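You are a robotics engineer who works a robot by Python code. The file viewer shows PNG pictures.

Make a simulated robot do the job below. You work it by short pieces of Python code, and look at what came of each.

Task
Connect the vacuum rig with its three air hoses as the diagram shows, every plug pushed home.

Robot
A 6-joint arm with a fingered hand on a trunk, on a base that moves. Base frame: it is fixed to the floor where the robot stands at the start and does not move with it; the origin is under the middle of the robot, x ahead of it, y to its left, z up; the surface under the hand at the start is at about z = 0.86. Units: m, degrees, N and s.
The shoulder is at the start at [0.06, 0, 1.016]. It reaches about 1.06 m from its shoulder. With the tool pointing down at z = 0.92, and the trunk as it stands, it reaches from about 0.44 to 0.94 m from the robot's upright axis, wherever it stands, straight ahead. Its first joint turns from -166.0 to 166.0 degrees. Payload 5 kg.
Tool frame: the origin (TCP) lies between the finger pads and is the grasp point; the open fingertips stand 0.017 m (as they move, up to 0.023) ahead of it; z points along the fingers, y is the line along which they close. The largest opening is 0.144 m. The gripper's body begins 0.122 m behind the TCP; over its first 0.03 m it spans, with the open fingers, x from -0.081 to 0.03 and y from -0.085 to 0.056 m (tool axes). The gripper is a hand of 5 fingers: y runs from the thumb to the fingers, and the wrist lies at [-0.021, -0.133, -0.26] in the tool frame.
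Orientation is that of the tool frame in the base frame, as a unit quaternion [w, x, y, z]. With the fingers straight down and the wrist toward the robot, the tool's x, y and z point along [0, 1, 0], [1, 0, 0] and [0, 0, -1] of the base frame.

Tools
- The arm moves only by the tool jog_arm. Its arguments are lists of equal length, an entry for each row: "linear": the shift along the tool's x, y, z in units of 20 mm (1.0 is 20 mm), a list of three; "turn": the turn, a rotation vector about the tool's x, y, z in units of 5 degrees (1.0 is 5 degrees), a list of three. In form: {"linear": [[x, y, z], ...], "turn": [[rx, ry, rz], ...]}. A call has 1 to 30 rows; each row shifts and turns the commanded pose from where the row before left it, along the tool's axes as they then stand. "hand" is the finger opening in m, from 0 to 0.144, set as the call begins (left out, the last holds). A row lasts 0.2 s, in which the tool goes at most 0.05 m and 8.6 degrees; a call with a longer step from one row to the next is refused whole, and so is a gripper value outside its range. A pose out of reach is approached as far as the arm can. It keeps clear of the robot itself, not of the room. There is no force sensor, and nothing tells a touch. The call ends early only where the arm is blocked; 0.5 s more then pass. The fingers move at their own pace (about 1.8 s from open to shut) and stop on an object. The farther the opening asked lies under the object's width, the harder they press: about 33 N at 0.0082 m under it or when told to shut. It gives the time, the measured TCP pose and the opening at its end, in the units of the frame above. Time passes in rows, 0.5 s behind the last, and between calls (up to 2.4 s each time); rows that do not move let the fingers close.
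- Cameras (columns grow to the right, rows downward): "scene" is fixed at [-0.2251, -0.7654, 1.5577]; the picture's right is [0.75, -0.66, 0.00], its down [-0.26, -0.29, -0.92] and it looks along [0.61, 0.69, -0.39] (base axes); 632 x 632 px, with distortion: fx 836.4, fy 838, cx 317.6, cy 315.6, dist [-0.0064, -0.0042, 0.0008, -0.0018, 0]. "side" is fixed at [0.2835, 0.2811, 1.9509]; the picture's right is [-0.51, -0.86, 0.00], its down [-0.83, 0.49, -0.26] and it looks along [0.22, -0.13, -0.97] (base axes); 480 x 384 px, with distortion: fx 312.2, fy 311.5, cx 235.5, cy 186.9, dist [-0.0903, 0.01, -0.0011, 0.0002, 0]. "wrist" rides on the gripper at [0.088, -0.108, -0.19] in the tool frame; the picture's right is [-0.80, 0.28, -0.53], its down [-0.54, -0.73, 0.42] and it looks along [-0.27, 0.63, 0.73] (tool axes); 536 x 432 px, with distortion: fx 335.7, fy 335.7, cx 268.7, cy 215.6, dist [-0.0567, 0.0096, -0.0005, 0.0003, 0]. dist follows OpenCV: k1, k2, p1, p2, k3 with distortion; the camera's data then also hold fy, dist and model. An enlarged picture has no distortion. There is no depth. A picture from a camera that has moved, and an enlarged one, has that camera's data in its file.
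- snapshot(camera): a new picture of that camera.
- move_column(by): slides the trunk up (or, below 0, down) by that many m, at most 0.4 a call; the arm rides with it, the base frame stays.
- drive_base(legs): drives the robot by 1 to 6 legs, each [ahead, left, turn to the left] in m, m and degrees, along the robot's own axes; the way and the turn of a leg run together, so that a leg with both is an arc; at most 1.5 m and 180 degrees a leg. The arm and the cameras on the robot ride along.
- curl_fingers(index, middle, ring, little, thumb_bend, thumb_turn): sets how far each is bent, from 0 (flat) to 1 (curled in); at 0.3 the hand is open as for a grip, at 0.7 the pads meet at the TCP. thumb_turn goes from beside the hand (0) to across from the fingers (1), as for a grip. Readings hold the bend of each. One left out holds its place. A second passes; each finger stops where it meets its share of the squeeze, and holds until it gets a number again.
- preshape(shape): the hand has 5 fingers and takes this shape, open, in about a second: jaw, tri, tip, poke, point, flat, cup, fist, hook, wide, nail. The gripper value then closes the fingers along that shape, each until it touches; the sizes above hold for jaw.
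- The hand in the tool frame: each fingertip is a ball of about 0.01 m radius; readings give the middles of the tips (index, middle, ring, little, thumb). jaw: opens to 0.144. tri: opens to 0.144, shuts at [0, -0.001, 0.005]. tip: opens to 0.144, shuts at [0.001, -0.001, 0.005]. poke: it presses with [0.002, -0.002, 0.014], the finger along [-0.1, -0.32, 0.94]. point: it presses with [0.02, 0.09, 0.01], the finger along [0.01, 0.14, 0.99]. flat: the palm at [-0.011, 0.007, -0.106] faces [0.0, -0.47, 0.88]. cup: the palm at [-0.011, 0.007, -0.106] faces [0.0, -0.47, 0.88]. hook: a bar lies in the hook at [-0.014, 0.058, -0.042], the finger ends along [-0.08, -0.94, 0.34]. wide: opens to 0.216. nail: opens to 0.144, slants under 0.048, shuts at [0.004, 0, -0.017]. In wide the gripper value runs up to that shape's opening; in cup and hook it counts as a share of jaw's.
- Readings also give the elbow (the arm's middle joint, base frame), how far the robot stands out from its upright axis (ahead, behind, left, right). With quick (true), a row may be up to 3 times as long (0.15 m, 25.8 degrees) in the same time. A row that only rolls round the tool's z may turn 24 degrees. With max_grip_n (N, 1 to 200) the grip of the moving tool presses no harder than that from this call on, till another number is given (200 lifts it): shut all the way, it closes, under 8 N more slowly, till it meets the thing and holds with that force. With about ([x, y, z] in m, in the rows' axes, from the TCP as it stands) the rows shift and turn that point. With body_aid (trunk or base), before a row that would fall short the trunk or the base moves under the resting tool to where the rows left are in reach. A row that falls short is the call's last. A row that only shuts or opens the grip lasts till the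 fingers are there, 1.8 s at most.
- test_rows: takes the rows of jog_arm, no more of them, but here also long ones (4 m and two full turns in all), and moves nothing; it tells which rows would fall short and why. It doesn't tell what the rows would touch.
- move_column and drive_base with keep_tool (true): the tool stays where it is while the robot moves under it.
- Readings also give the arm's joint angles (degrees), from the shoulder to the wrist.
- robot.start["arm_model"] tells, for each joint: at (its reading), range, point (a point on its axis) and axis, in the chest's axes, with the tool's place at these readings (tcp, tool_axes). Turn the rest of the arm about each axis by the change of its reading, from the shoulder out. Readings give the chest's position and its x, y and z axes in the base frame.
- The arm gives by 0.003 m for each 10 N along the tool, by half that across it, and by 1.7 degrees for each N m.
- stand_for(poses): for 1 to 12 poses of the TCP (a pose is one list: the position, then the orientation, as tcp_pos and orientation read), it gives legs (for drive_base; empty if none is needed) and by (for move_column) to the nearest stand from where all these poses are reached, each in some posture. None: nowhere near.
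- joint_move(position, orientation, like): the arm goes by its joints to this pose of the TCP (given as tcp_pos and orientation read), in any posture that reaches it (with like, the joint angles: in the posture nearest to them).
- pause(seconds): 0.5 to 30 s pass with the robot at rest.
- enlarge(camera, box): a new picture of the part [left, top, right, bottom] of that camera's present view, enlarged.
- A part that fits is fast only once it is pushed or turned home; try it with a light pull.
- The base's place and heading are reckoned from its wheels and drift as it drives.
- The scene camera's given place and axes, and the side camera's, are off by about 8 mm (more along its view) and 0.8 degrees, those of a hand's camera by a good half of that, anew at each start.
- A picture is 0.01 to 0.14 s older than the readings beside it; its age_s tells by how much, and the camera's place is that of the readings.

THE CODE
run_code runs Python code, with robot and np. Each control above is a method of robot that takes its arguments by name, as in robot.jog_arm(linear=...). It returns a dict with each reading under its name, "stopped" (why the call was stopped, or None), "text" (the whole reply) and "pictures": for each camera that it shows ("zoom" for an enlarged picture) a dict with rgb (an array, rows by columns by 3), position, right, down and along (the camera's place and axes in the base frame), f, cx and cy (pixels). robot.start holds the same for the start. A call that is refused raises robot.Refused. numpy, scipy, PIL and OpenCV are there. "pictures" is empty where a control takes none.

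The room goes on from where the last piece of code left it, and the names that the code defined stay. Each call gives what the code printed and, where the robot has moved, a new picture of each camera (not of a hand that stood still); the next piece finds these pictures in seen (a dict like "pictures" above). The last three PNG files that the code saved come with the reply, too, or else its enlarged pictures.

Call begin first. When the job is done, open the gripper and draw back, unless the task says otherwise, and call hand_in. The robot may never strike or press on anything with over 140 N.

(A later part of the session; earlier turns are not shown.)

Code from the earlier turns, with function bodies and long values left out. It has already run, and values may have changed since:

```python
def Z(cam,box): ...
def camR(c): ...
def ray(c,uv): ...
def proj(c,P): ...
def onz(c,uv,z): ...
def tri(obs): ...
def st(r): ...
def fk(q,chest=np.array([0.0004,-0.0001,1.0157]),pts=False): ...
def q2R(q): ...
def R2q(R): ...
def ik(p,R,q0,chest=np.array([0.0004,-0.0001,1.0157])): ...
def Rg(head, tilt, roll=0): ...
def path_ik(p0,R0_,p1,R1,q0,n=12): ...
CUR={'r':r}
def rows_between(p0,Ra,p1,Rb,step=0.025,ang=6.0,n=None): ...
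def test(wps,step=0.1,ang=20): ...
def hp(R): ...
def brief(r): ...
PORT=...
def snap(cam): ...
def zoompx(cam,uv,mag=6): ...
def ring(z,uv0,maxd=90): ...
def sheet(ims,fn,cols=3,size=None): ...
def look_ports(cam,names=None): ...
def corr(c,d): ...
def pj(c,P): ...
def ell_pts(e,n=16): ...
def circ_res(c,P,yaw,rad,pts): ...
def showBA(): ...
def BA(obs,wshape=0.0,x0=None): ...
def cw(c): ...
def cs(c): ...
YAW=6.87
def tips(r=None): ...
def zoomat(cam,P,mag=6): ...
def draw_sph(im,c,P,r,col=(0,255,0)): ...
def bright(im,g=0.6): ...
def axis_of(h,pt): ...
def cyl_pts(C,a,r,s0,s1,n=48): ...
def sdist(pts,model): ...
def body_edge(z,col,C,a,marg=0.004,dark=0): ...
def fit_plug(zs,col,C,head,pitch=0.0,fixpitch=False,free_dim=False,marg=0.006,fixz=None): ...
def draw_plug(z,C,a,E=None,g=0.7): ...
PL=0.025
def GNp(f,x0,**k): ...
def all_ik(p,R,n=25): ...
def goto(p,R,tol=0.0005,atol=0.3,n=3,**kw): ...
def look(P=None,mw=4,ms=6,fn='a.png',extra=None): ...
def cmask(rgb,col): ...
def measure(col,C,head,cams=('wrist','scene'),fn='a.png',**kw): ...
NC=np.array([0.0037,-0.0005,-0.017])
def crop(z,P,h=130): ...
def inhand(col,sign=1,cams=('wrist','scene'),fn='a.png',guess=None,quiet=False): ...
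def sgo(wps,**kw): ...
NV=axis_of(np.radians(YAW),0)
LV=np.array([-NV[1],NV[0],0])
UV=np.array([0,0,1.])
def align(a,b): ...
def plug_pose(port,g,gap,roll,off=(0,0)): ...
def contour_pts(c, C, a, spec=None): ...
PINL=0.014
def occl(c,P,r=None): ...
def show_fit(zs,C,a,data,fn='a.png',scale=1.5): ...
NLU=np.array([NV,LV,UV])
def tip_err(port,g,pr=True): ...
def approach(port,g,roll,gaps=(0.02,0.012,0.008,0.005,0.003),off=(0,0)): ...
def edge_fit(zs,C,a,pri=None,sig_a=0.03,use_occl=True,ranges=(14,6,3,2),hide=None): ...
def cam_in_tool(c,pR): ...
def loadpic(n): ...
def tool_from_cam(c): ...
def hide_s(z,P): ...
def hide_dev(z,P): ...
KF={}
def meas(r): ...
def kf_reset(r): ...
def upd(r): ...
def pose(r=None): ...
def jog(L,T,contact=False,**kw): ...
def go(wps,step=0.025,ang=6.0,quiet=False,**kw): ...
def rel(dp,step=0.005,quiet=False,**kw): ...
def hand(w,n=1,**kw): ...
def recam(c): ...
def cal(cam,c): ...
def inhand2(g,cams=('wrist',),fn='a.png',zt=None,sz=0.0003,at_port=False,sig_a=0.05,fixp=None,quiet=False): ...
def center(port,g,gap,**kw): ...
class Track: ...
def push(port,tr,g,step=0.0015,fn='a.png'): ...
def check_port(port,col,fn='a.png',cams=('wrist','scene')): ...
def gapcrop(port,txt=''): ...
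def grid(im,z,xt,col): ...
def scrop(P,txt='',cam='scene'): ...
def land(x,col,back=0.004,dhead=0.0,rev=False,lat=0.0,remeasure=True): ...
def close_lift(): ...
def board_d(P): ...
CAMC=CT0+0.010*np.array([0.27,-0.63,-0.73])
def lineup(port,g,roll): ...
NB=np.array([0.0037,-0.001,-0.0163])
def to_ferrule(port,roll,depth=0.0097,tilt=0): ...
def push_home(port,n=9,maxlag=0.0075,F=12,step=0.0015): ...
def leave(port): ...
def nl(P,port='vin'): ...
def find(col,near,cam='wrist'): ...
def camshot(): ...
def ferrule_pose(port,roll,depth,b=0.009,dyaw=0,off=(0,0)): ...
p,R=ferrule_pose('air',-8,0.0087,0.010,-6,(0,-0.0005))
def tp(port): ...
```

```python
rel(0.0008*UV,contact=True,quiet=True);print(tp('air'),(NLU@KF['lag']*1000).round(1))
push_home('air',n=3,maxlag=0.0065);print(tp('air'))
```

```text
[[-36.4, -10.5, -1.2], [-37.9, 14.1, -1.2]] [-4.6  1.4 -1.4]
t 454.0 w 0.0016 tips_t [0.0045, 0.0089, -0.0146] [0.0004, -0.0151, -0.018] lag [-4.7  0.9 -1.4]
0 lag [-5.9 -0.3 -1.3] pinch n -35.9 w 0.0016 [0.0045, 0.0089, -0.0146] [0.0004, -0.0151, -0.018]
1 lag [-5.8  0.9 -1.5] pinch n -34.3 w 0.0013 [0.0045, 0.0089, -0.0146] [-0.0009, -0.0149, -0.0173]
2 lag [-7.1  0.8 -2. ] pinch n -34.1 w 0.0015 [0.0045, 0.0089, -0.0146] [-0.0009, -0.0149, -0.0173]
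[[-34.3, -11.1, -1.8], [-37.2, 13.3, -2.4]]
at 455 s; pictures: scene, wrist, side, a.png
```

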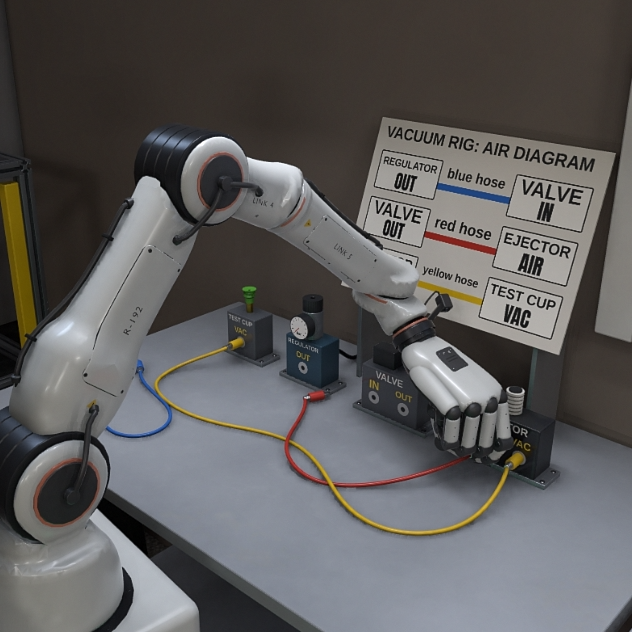

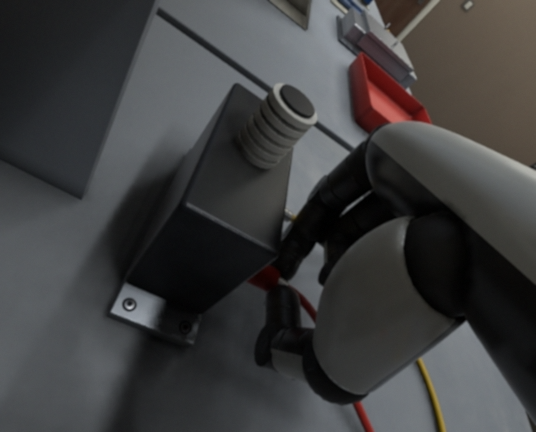

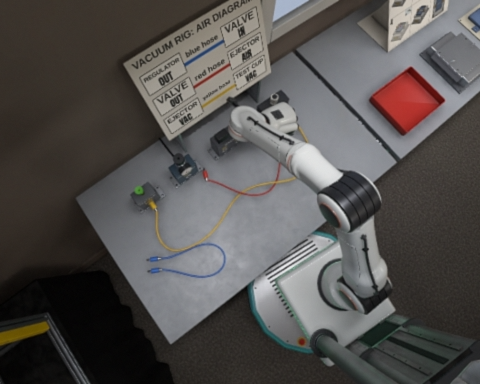

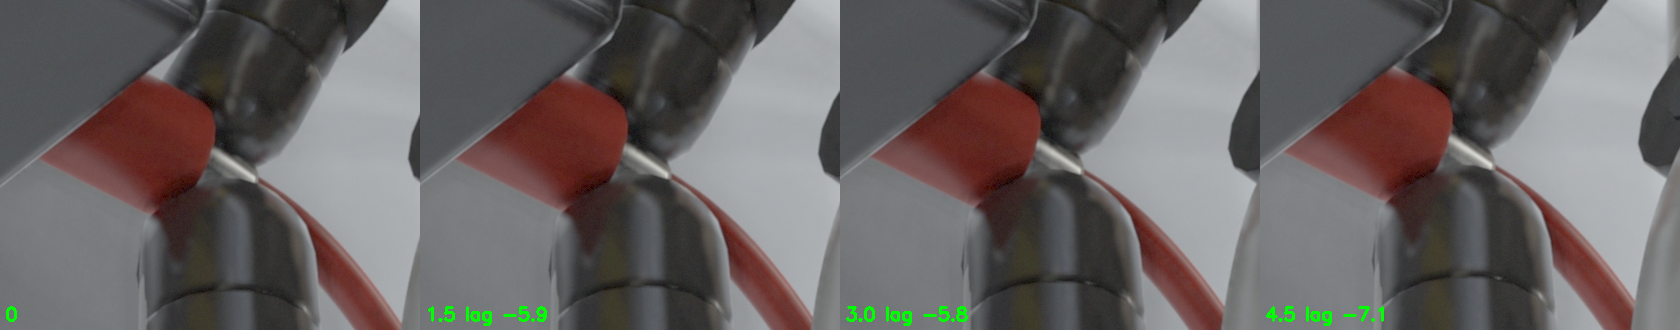

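```python
rel(-0.004*NV,contact=True,quiet=True);rel(-0.004*NV,contact=True,quiet=True);print(tp('air'),(NLU@KF['lag']*1000).round(1))
hand(0.026,n=2,max_grip_n=5)
rel(-0.012*NV+0.012*UV,quiet=True);rel(-0.03*NV+0.03*UV,quiet=True,step=0.01)
sgo((PORT['air']-0.13*NV+0.07*UV+0.01*LV,Rg(YAW,20)),step=0.015)
zs=check_port('air','r')
```

```text
[[-36.6, -12.4, -0.9], [-38.8, 11.7, -1.0]] [-1.3 -0.5 -1.1]
t 457.6 w 0.0279 tips_t [0.003, 0.0237, -0.0161] [0.0025, -0.025, -0.0169] lag [ 0.4  1.4 -1.5]
t 461.6 p [ 0.5584 -0.1142  0.9666] h/t/r [ 6.82 20.07 -0.15] w 0.028 J [-1, -3, 0, 130, -69, 51, 116] chestz 1.0627 
   lag mm [-0.3  1.2  0.6]
air front face n,l,u mm [-3.8 -0.6 -0.4] [7.  1.7] [186, 115]
at 462 s; pictures: scene, wrist, side, a.png
```

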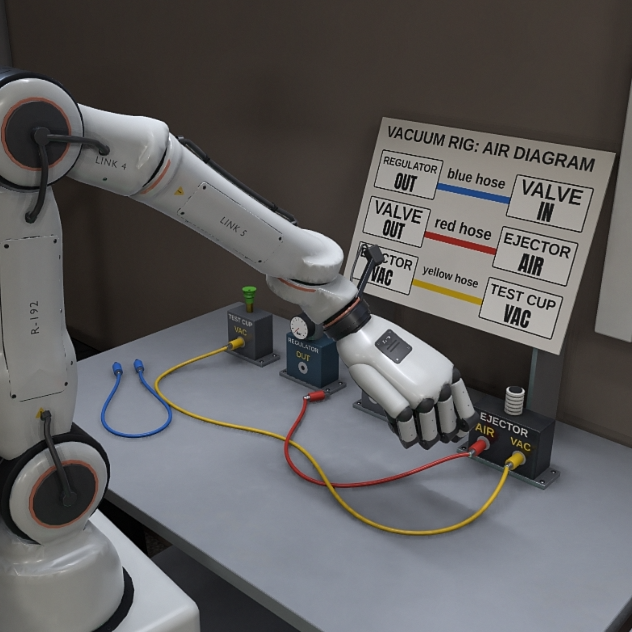

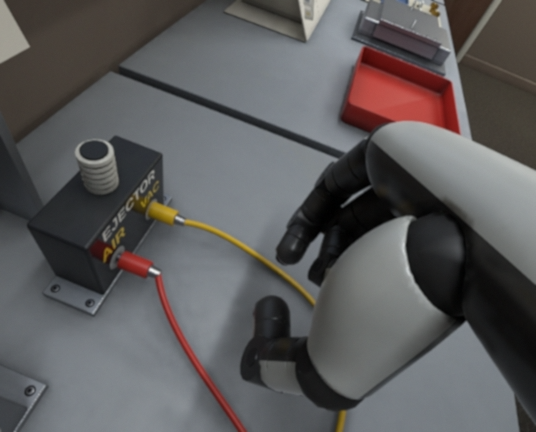

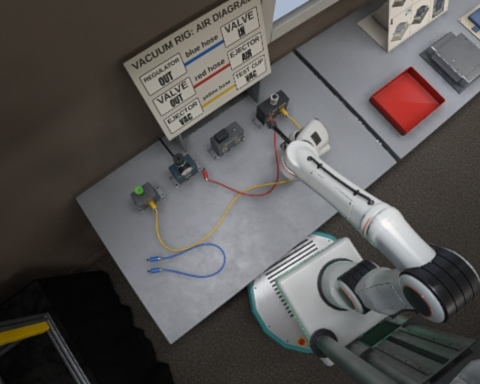

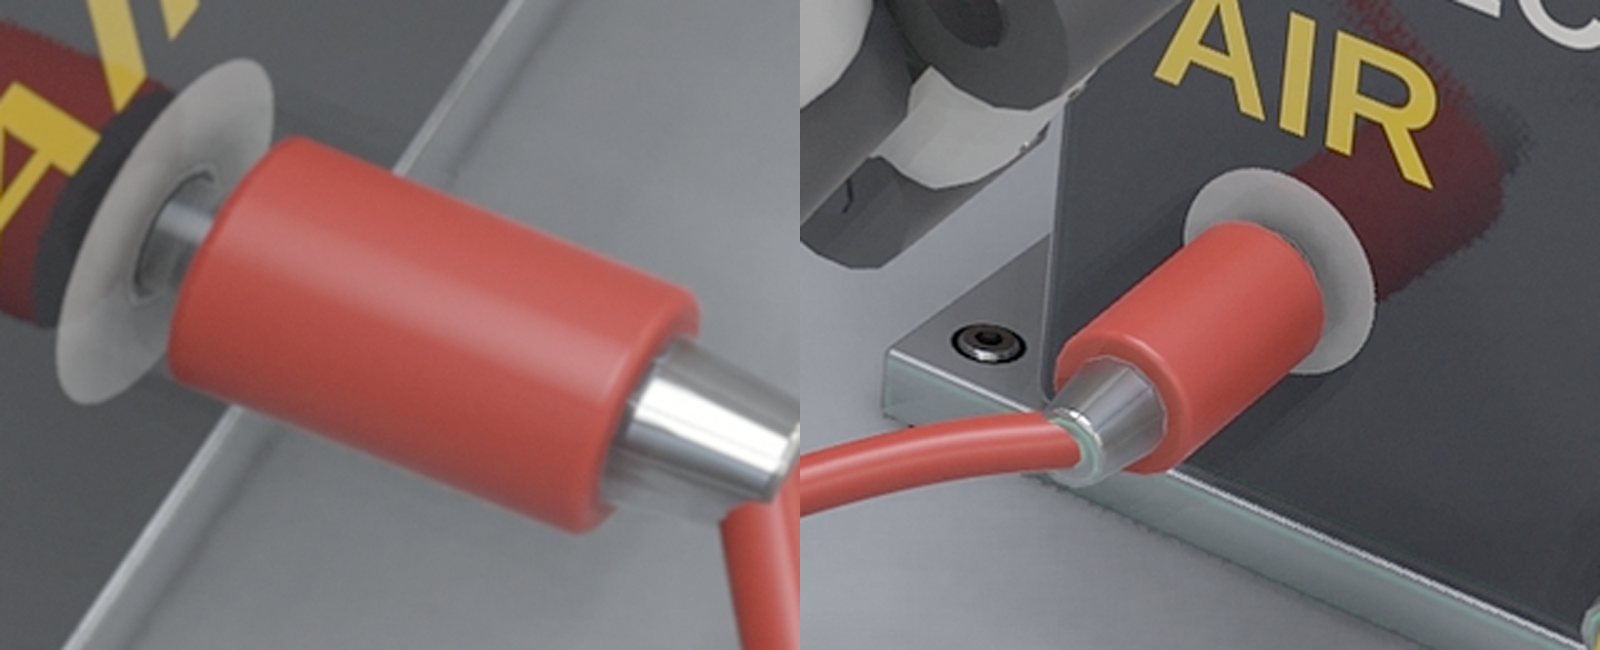

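```python
def goto_ferrule(port,roll,depth,dyaw=0,off=(0,0),b=0.010):
    p,R=ferrule_pose(port,roll,depth,b,dyaw,off)
    hand(0.026,n=1,max_grip_n=5)
    sgo([(p-0.03*NV+0.04*UV,R),(p+0.03*UV,R)],step=0.012,quiet=True)
    go([(p+0.015*UV,R)],step=0.006,quiet=True);go([(p+0.006*UV,R)],step=0.005,quiet=True);go((p,R),step=0.004,quiet=True)
    hand(0.0,n=4,max_grip_n=8);print(tp(port))
def st(port,txt=''):
    lg=NLU@KF['lag']*1000;p,R=pose();bn=(p+KF['lag']+R@NB-PORT[port])@NV*1000
    print(txt,'lag',lg.round(1),'pinch n',round(bn,1),'tips',tp(port),'w',CUR['r']['gripper_width']);return lg,bn
goto_ferrule('air',-8,0.0099,-6,(-0.0012,0.0008))
push_home('air',n=7,maxlag=0.0053)
st('air')
```

```text
t 461.8 w 0.028 tips_t [0.003, 0.0237, -0.0161] [0.0025, -0.025, -0.0169] lag [-0.3  0.6 -0.6]
t 469.5 w 0.0017 tips_t [0.0048, 0.0081, -0.0157] [0.0029, -0.0159, -0.0165] lag [-0.  -0.2 -0.6]
[[-38.9, -10.5, 0.7], [-38.3, 13.4, -1.9]]
t 470.0 w 0.0018 tips_t [0.0047, 0.0091, -0.0156] [0.0022, -0.0146, -0.0183] lag [-0.2 -0.2 -0.8]
0 lag [-1.   0.2 -0.4] pinch n -38.5 w 0.0018 [0.0047, 0.0091, -0.0156] [0.0022, -0.0146, -0.0183]
1 lag [-2.4  0.2 -0.5] pinch n -38.4 w 0.0018 [0.0047, 0.0091, -0.0156] [0.0022, -0.0146, -0.0183]
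2 lag [-4.3 -0.3 -1.3] pinch n -38.8 w 0.0018 [0.0047, 0.0091, -0.0156] [0.0017, -0.0152, -0.0178]
3 lag [-4.4 -0.7 -1.7] pinch n -37.4 w 0.0022 [0.0047, 0.0091, -0.0156] [0.0017, -0.0152, -0.0178]
4 lag [-5.3  0.1 -1.4] pinch n -36.9 w 0.0018 [0.0047, 0.0091, -0.0156] [0.0004, -0.0155, -0.0171]
 lag [-5.3  0.1 -1.4] pinch n -36.9 tips [[-36.9, -11.2, -0.2], [-38.6, 13.7, -2.1]] w 0.0018
at 472 s; pictures: scene, wrist, side, a.png
```

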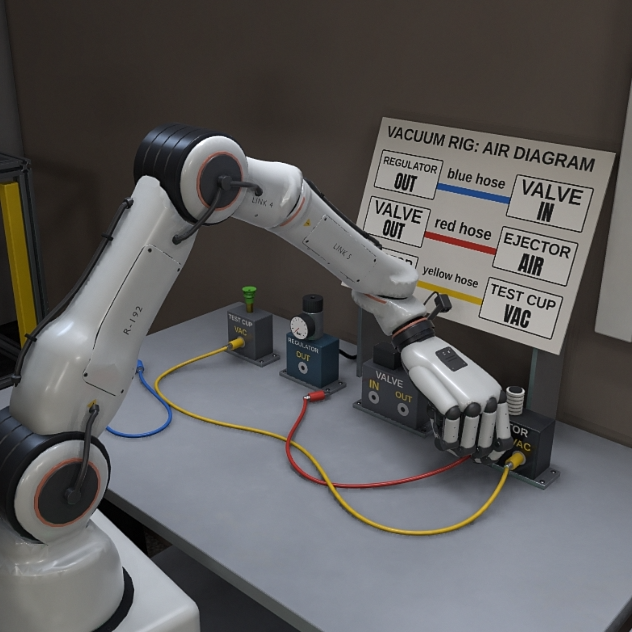

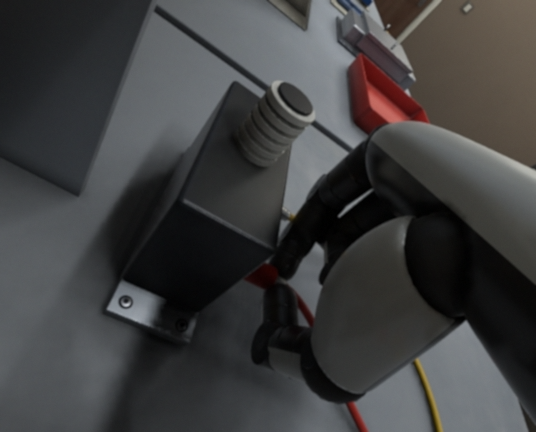

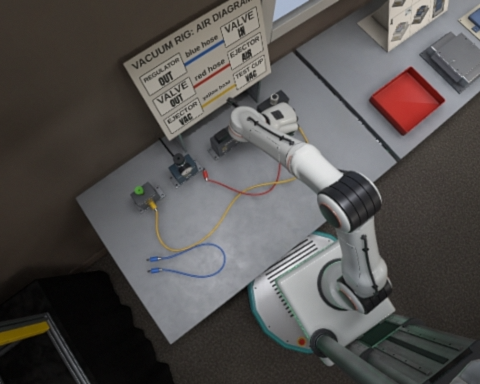

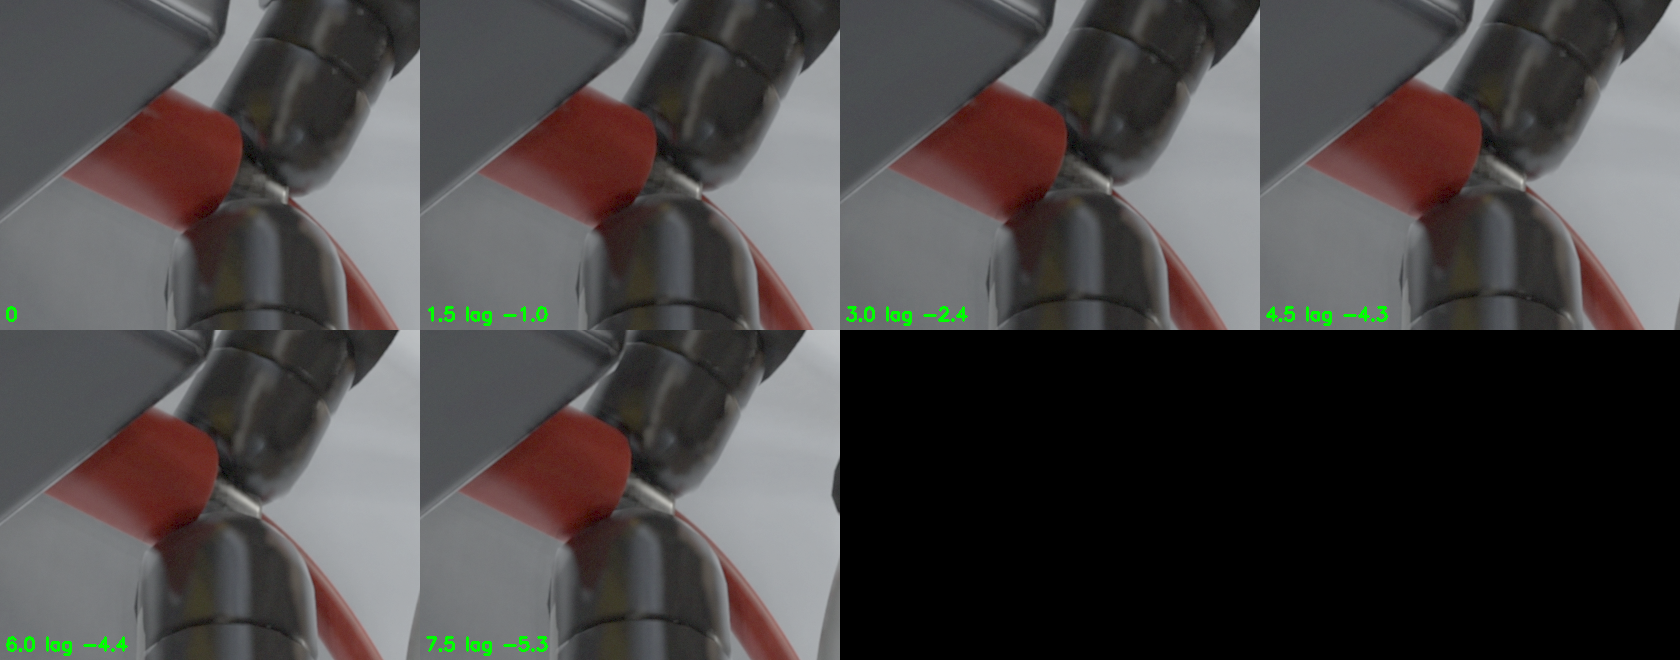

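```python
def wiggle(port,seq,done=-33.0,maxlag=8.5):
    for dn,dl,du in seq:
        rel(NLU.T@np.array([dn,dl,du])/1000,contact=True,quiet=True)
        lg,bn=st(port,str((dn,dl,du)))
        if bn>done or lg[0]<-maxlag or np.abs(lg[1:]).max()>3.5 or CUR['r']['gripper_width']>0.007: return bn
    return bn
wiggle('air',[(1,0,-1),(0,0,-0.8),(0,1,0),(0,0,1),(0,-1,0),(0,-1,0),(0,0,-1),(0,1,0.5)])
zs=look(PORT['air']-0.03*NV,5,6)
```

```text
(1, 0, -1) lag [-5.  0. -1.] pinch n -35.5 tips [[-34.6, -11.0, -0.9], [-37.3, 13.6, -2.7]] w 0.0018
(0, 0, -0.8) lag [-5.1  0.1 -0.9] pinch n -35.7 tips [[-35.9, -10.7, -1.2], [-37.5, 13.6, -3.3]] w 0.0018
(0, 1, 0) lag [-5.  -0.4 -0.8] pinch n -35.5 tips [[-35.2, -12.3, -1.3], [-37.3, 13.8, -2.6]] w 0.0022
(0, 0, 1) lag [-5.3 -0.5 -1.4] pinch n -35.8 tips [[-35.5, -12.3, -0.9], [-37.5, 13.7, -2.2]] w 0.0021
(0, -1, 0) lag [-5.5 -0.5 -1.2] pinch n -36.0 tips [[-35.7, -13.3, -0.7], [-37.8, 12.7, -2.0]] w 0.0021
(0, -1, 0) lag [-4.6 -0.2 -1.9] pinch n -35.2 tips [[-34.2, -11.8, -0.9], [-36.9, 12.0, -2.7]] w 0.0022
(0, 0, -1) lag [-4.5 -0.  -1. ] pinch n -35.1 tips [[-35.1, -13.4, -1.2], [-36.8, 12.2, -2.8]] w 0.0022
(0, 1, 0.5) lag [-4.7 -0.6 -1.3] pinch n -35.2 tips [[-35.4, -13.3, -2.0], [-36.9, 12.6, -2.6]] w 0.0022
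at 476 s; pictures: scene, wrist, side, a.png
```

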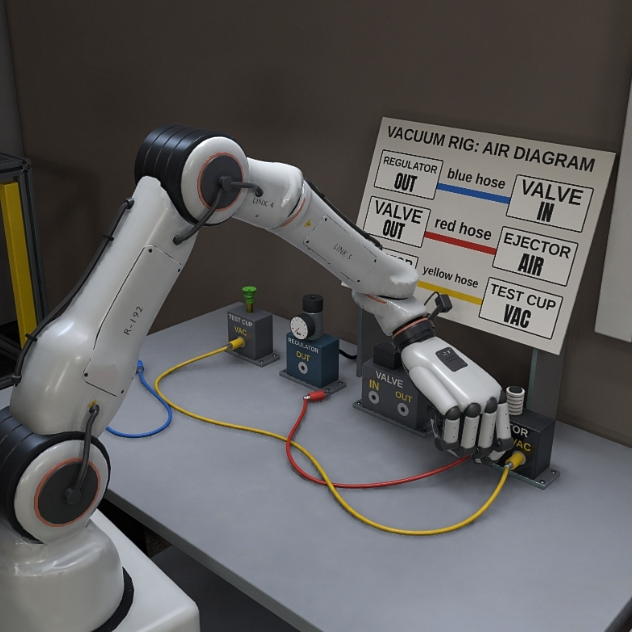

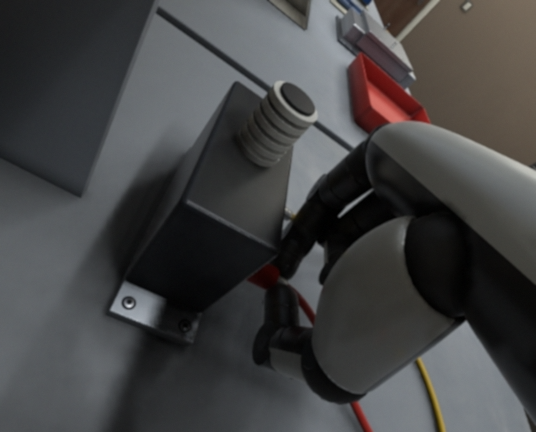

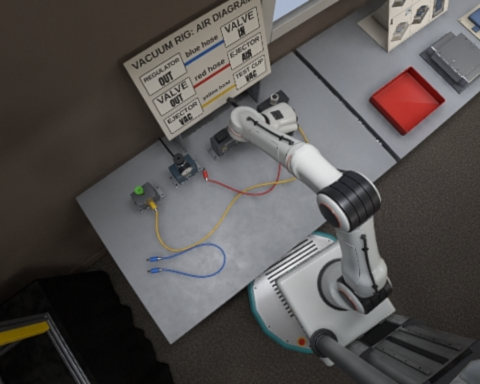

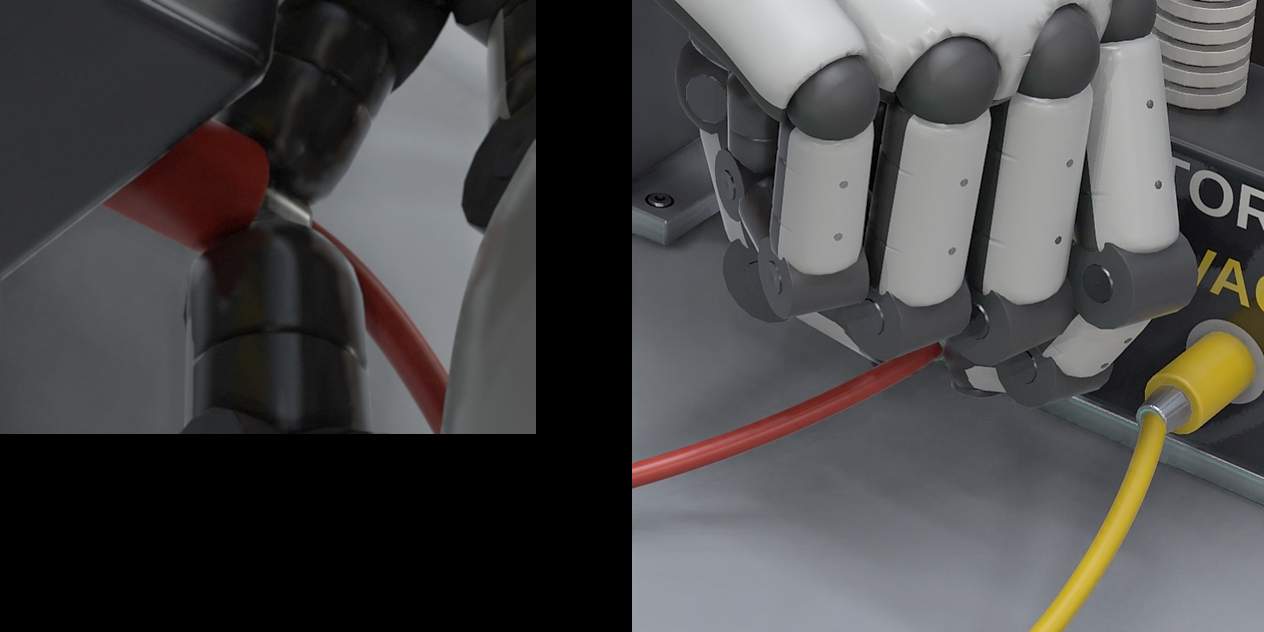

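```python
wiggle('air',[(1,0,0),(1,0,0),(0,0,-0.8),(0,-0.8,0),(0,0,0.8),(1,0.8,0),(0,0.8,0),(0,0,-0.8),(1,-0.8,0.8),(0,-0.8,-0.8),(0,0.8,0.8)],done=-32.3)
zs=look(PORT['air']-0.03*NV,5,6)
```

```text
(1, 0, 0) lag [-5.8  0.4 -1.1] pinch n -35.4 tips [[-35.6, -12.3, -1.8], [-37.1, 13.6, -2.4]] w 0.0022
(1, 0, 0) lag [-5.9  0.4 -0.5] pinch n -34.5 tips [[-34.7, -12.4, -1.2], [-36.2, 13.6, -1.8]] w 0.0022
(0, 0, -0.8) lag [-5.9  0.5  0.3] pinch n -34.5 tips [[-34.6, -12.3, -1.3], [-36.2, 13.7, -1.8]] w 0.0022
(0, -0.8, 0) lag [-5.9  1.2  0.3] pinch n -34.4 tips [[-34.6, -12.4, -1.3], [-36.2, 13.6, -1.8]] w 0.0022
(0, 0, 0.8) lag [-5.9  0.8 -0. ] pinch n -34.4 tips [[-34.6, -12.8, -0.8], [-36.1, 13.2, -1.3]] w 0.0022
(1, 0.8, 0) lag [-6.8  0.5 -0.4] pinch n -34.3 tips [[-34.5, -12.2, -1.1], [-36.1, 13.7, -1.7]] w 0.0022
(0, 0.8, 0) lag [-4.1 -1.2 -0.9] pinch n -31.7 tips [[-31.9, -13.2, -1.6], [-33.4, 12.8, -2.2]] w 0.0022
at 479 s; pictures: scene, wrist, side, a.png
```

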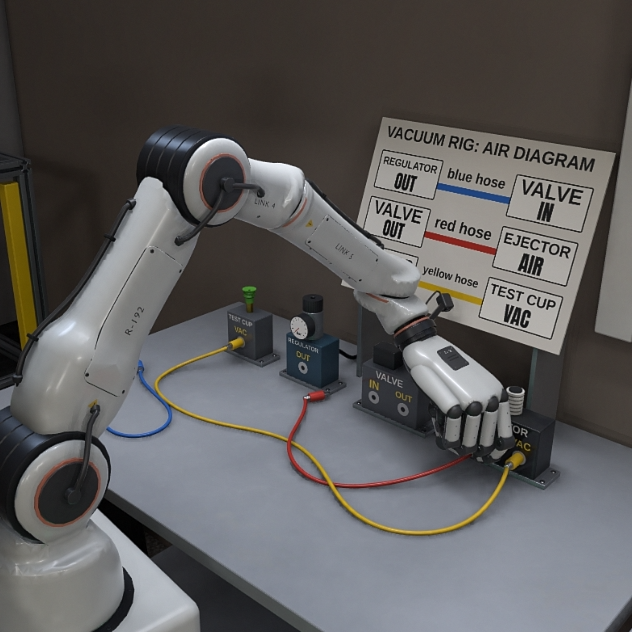

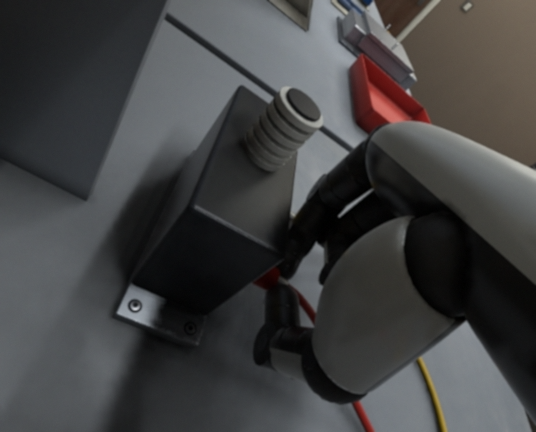

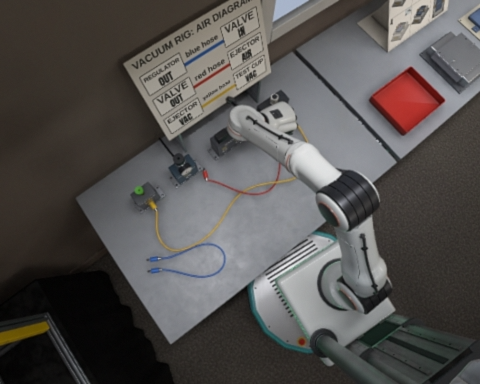

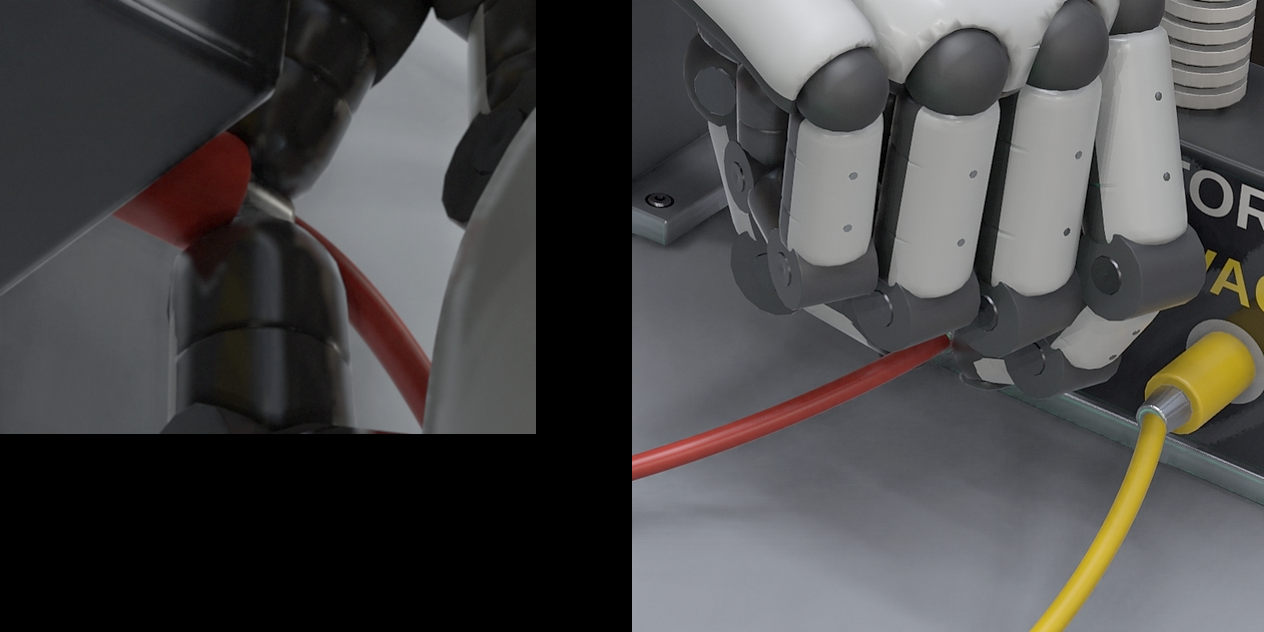

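```python
rel(0.0015*NV,contact=True,quiet=True);st('air')
leave('air')
sgo((PORT['air']-0.13*NV+0.07*UV+0.01*LV,Rg(YAW,20)),step=0.015)
zs=check_port('air','r')
```

```text
lag [-5.  -0.  -1.3] pinch n -31.0 tips [[-31.2, -12.0, -2.0], [-32.7, 14.0, -2.5]] w 0.0022
t 480.8 w 0.0329 tips_t [0.0027, 0.0265, -0.0158] [0.0025, -0.0279, -0.0171] lag [ 0.3 -0.5 -0.7]
t 485.6 p [ 0.5578 -0.1147  0.9659] h/t/r [ 6.86 20.14 -0.03] w 0.0327 J [-1, -3, 0, 130, -69, 51, 116] chestz 1.0638 
   lag mm [-1.2  0.3 -0.5]
air front face n,l,u mm [ 0.2 -0.3 -0.5] [6.9 1.3] [193, 114]
at 486 s; pictures: scene, wrist, side, a.png
```

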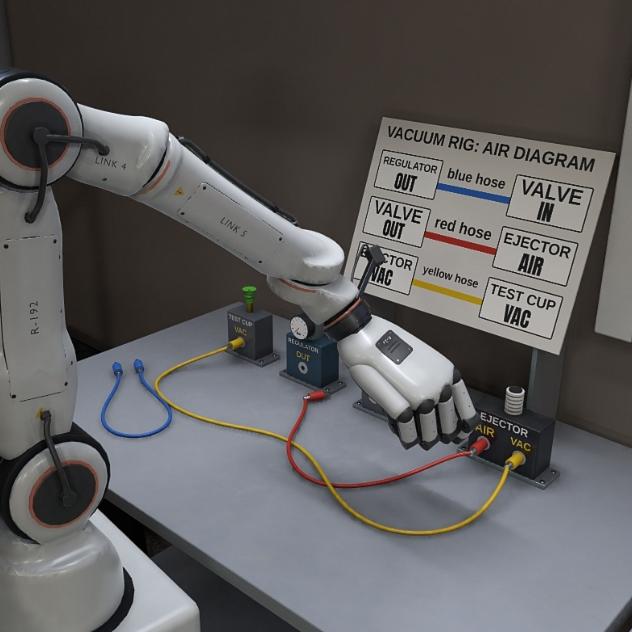

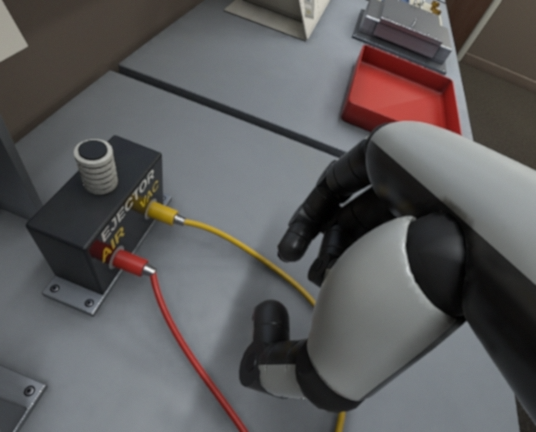

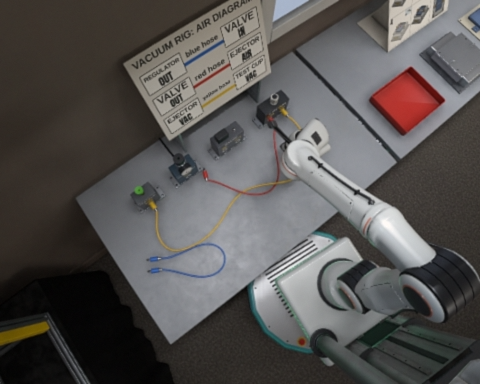

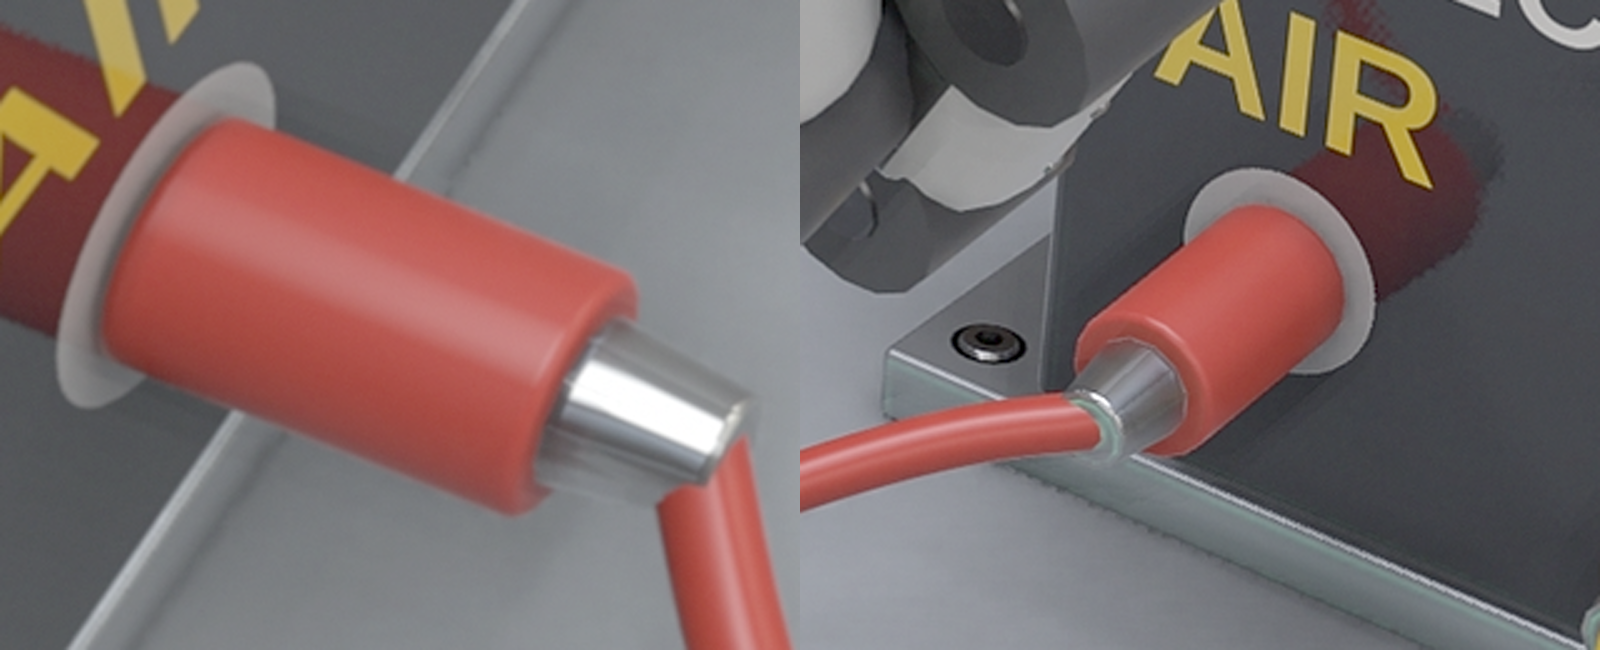

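```python
sgo([(np.array([0.53,0.0,0.98]),Rg(YAW,10)),(np.array([0.53,0.17,0.95]),Rg(0,10))],step=0.025)
C=onz(cs(seen['scene']),(316,397),0.868) if 'seen' in globals() else None
print(C)
x=measure('r',C,0,fixpitch=True,fixz=0.8678)
print('n,l,u from reg',nl(x[:3],'reg'),'from vin',nl(x[:3],'vin'))
```

```text
t 489.1 p [0.5292 0.1688 0.9498] h/t/r [ 0.01  9.63 -0.05] w 0.0327 J [-37, 16, 0, 106, -63, 93, 116] chestz 1.0624 
   lag mm [-0.9 -1.2 -0.2]
[0.6256 0.2001 0.868 ]
r C [0.6275 0.2018 0.8679] head,pitch [-16.4  -0. ] n [176, 117]
n,l,u from reg [-24. -54. -28.] from vin [-24. 106. -28.]
at 489 s; pictures: scene, wrist, side, a.png
```

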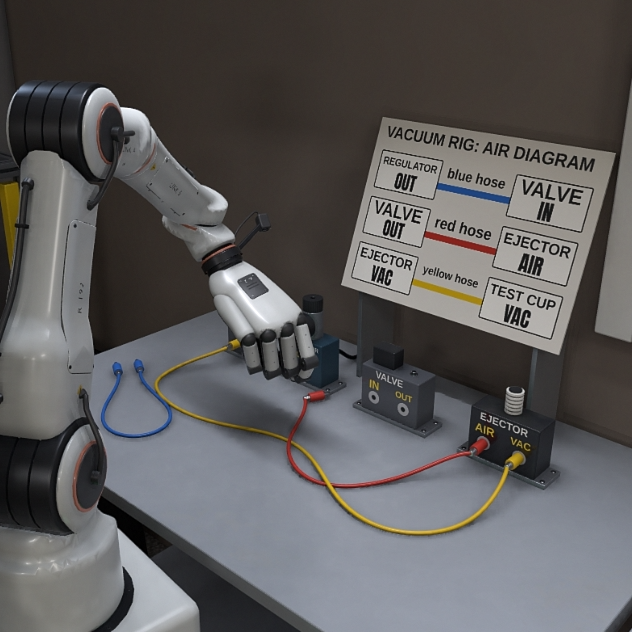

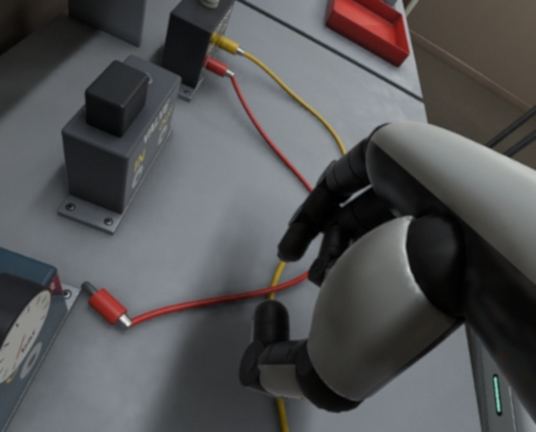

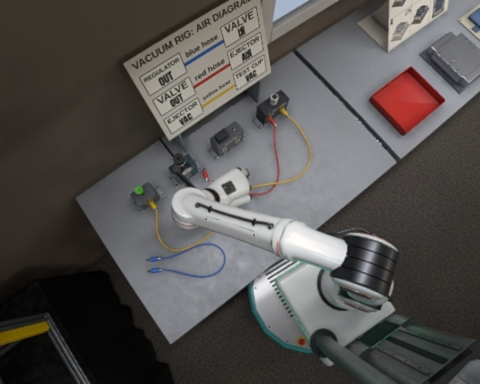

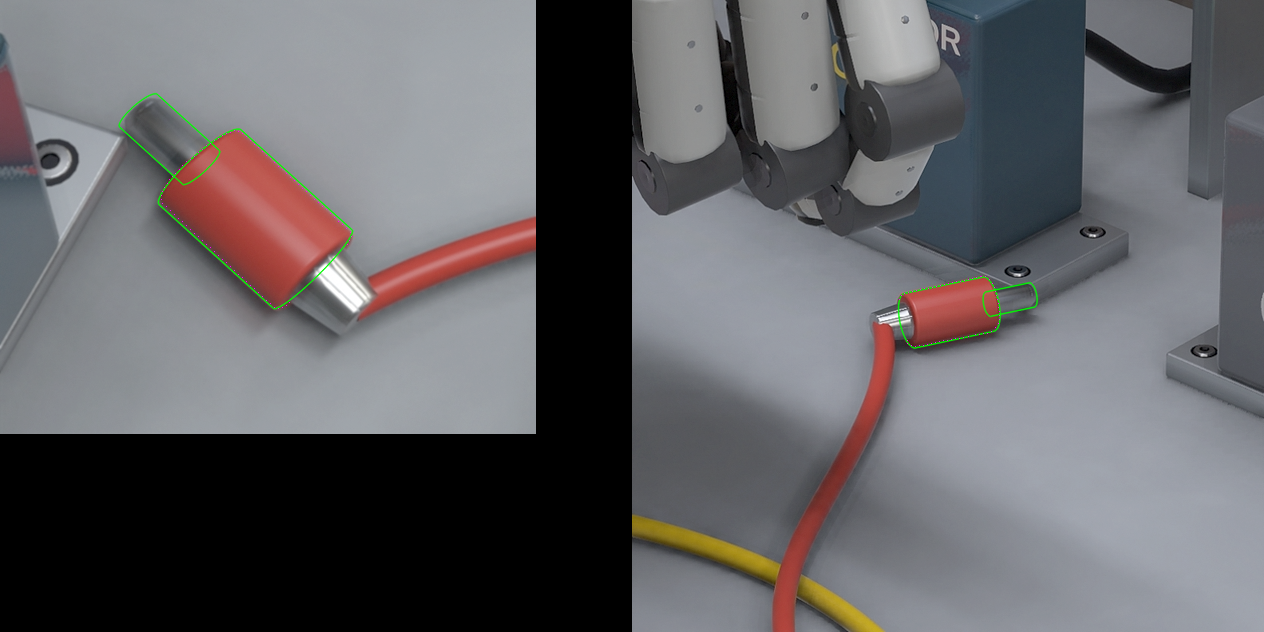

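```python
w=cal('wrist',seen['wrist'])
for uv in [(130,322),(160,311),(200,302),(240,296),(272,290),(300,280)]:
    P=onz(w,uv,0.863);print('red',uv,P,nl(P,'vin'))
for uv in [(281,265),(273,290),(281,410),(284,428)]:
    P=onz(w,uv,0.863);print('yel',uv,P)
sc=cs(seen['scene'])
for uv in [(305,402),(298,422),(290,440),(290,460),(305,478),(330,485),(380,481),(430,466)]:
    print('red sc',uv,onz(sc,uv,0.863))
for uv in [(160,395),(200,417),(250,429),(290,440),(315,463),(330,487),(360,520),(420,532)]:
    print('yel sc',uv,onz(sc,uv,0.863))
print(NC)
```

```text
red (130, 322) [0.6068 0.204  0.863 ] [-44. 111. -33.]
red (160, 311) [0.5901 0.186  0.863 ] [-63.  95. -33.]
red (200, 302) [0.563  0.1639 0.863 ] [-92.  76. -33.]
red (240, 296) [0.5315 0.142  0.863 ] [-126.   58.  -33.]
red (272, 290) [0.5039 0.1214 0.863 ] [-156.   41.  -33.]
red (300, 280) [0.4785 0.0964 0.863 ] [-184.   20.  -33.]
yel (281, 265) [0.503  0.0906 0.863 ]
yel (273, 290) [0.5029 0.1209 0.863 ]
yel (281, 410) [0.4642 0.2182 0.863 ]
yel (284, 428) [0.4578 0.2299 0.863 ]
red sc (305, 402) [0.6055 0.2057 0.863 ]
red sc (298, 422) [0.5528 0.1614 0.863 ]
red sc (290, 440) [0.5071 0.1265 0.863 ]
red sc (290, 460) [0.4705 0.082  0.863 ]
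red sc (305, 478) [0.4567 0.0307 0.863 ]
red sc (330, 485) [ 0.4726 -0.0062  0.863 ]
red sc (380, 481) [ 0.5349 -0.0459  0.863 ]
red sc (430, 466) [ 0.6204 -0.0667  0.863 ]
yel sc (160, 395) [0.4294 0.3868 0.863 ]
yel sc (200, 417) [0.4395 0.2784 0.863 ]
yel sc (250, 429) [0.4793 0.1942 0.863 ]
yel sc (290, 440) [0.5071 0.1265 0.863 ]
yel sc (315, 463) [0.4939 0.0513 0.863 ]
yel sc (330, 487) [ 0.4693 -0.0099  0.863 ]
yel sc (360, 520) [ 0.4485 -0.0938  0.863 ]
yel sc (420, 532) [ 0.4912 -0.1643  0.863 ]
[ 0.0037 -0.0005 -0.017 ]
at 489 s; pictures: none, as the robot has not moved
```

```python
C=np.array([0.578,0.1755,0.873]);R=Rg(36,0,0)
hand(0.024,n=2,max_grip_n=3)
sgo([(C+[0,0,0.06]-R@NC,R),(C+[0,0,0.03]-R@NC,R)],step=0.015,quiet=True)
for h in (0.018,0.011,0.005): go((C+[0,0,h]-R@NC,R),quiet=True,step=0.007)
rel([0,0,-0.0088],step=0.002,contact=True);print('tips',(tips()+KF['lag'])[[0,4]],'aim',C)
zs=look(C,4,6)
```

```text
t 491.0 w 0.0232 tips_t [0.0047, 0.0222, -0.0145] [0.0032, -0.0238, -0.0167] lag [ 0.2 -0.2  0.3]
t 496.9 p [0.5751 0.173  0.8518] lag n,l,u mm [-0.   0.4  1.8] w 0.0241 tips_t [0.0034, 0.0224, -0.0158] [0.0032, -0.0238, -0.0167]
tips [[0.5909 0.1573 0.8694]
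 [0.5636 0.1945 0.8703]] aim [0.578  0.1755 0.873 ]
at 497 s; pictures: scene, wrist, side, a.png
```

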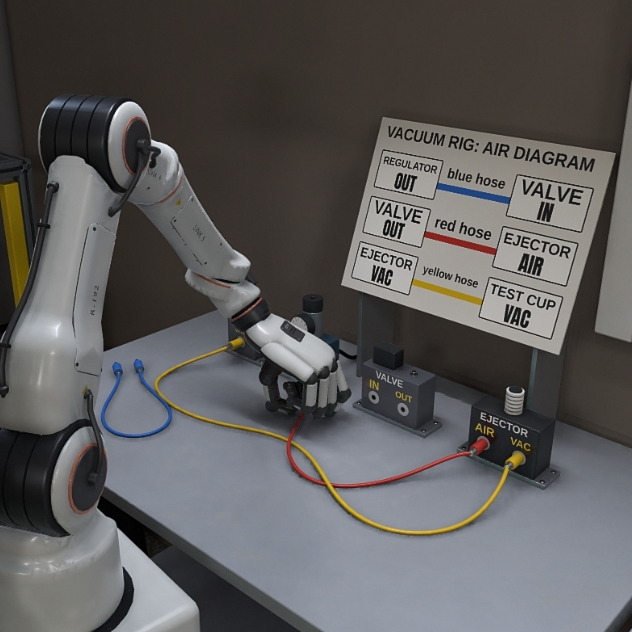

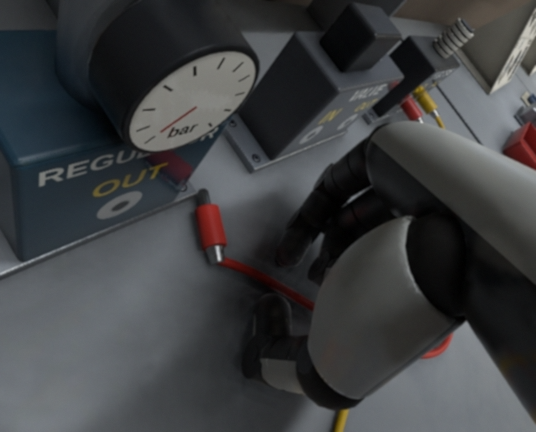

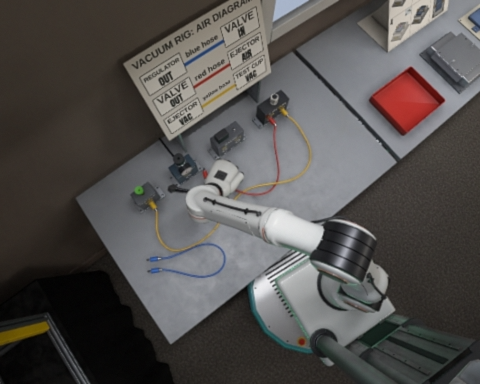

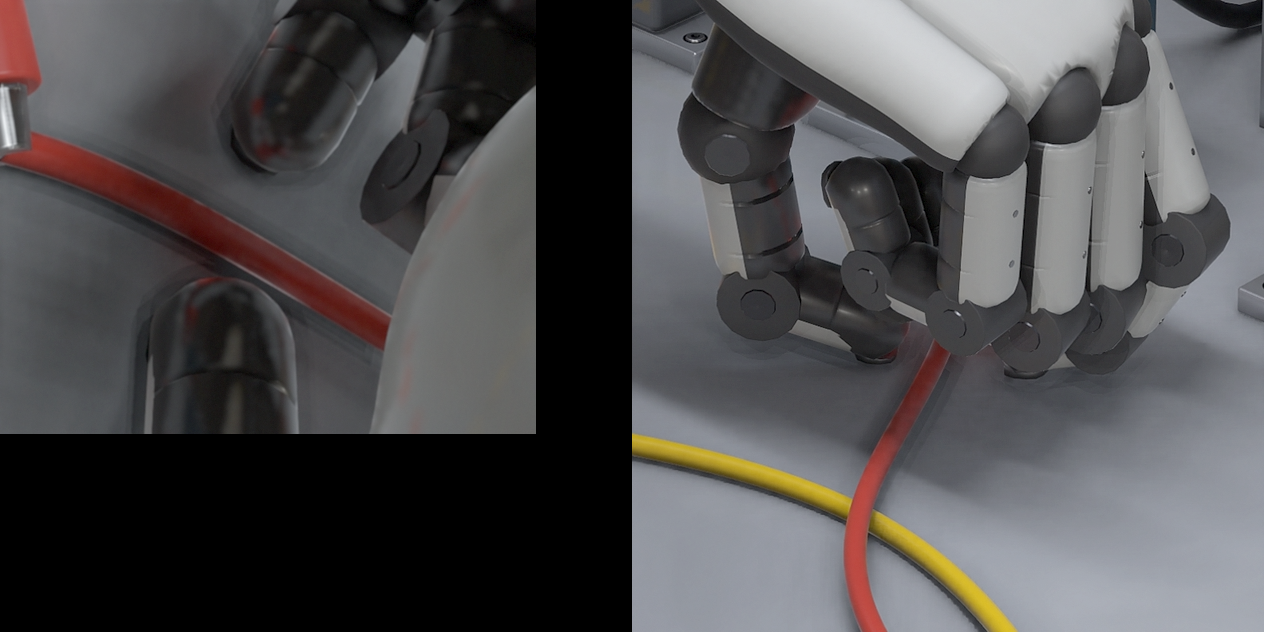

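```python
hand(0.0,n=1,max_grip_n=3)
for k in range(4): rel([0,0,0.002],quiet=True,contact=k<2)
print('w',CUR['r']['gripper_width'])
rel([-0.012,-0.03,0.002],step=0.005,quiet=True)
rel([-0.028,-0.003,0.0],step=0.005)
zs=look(None,3,5)
```

```text
t 497.6 w 0.0133 tips_t [0.0049, 0.0146, -0.0157] [0.0033, -0.0167, -0.0186] lag [0.3 0.4 1.5]
w 0.0
t 503.7 p [0.5352 0.1403 0.8619] lag n,l,u mm [-0.6 -1.   0.1] w 0.0 tips_t [0.0052, 0.0089, -0.015] [0.0025, -0.0128, -0.0163]
at 504 s; pictures: scene, wrist, side, a.png
```

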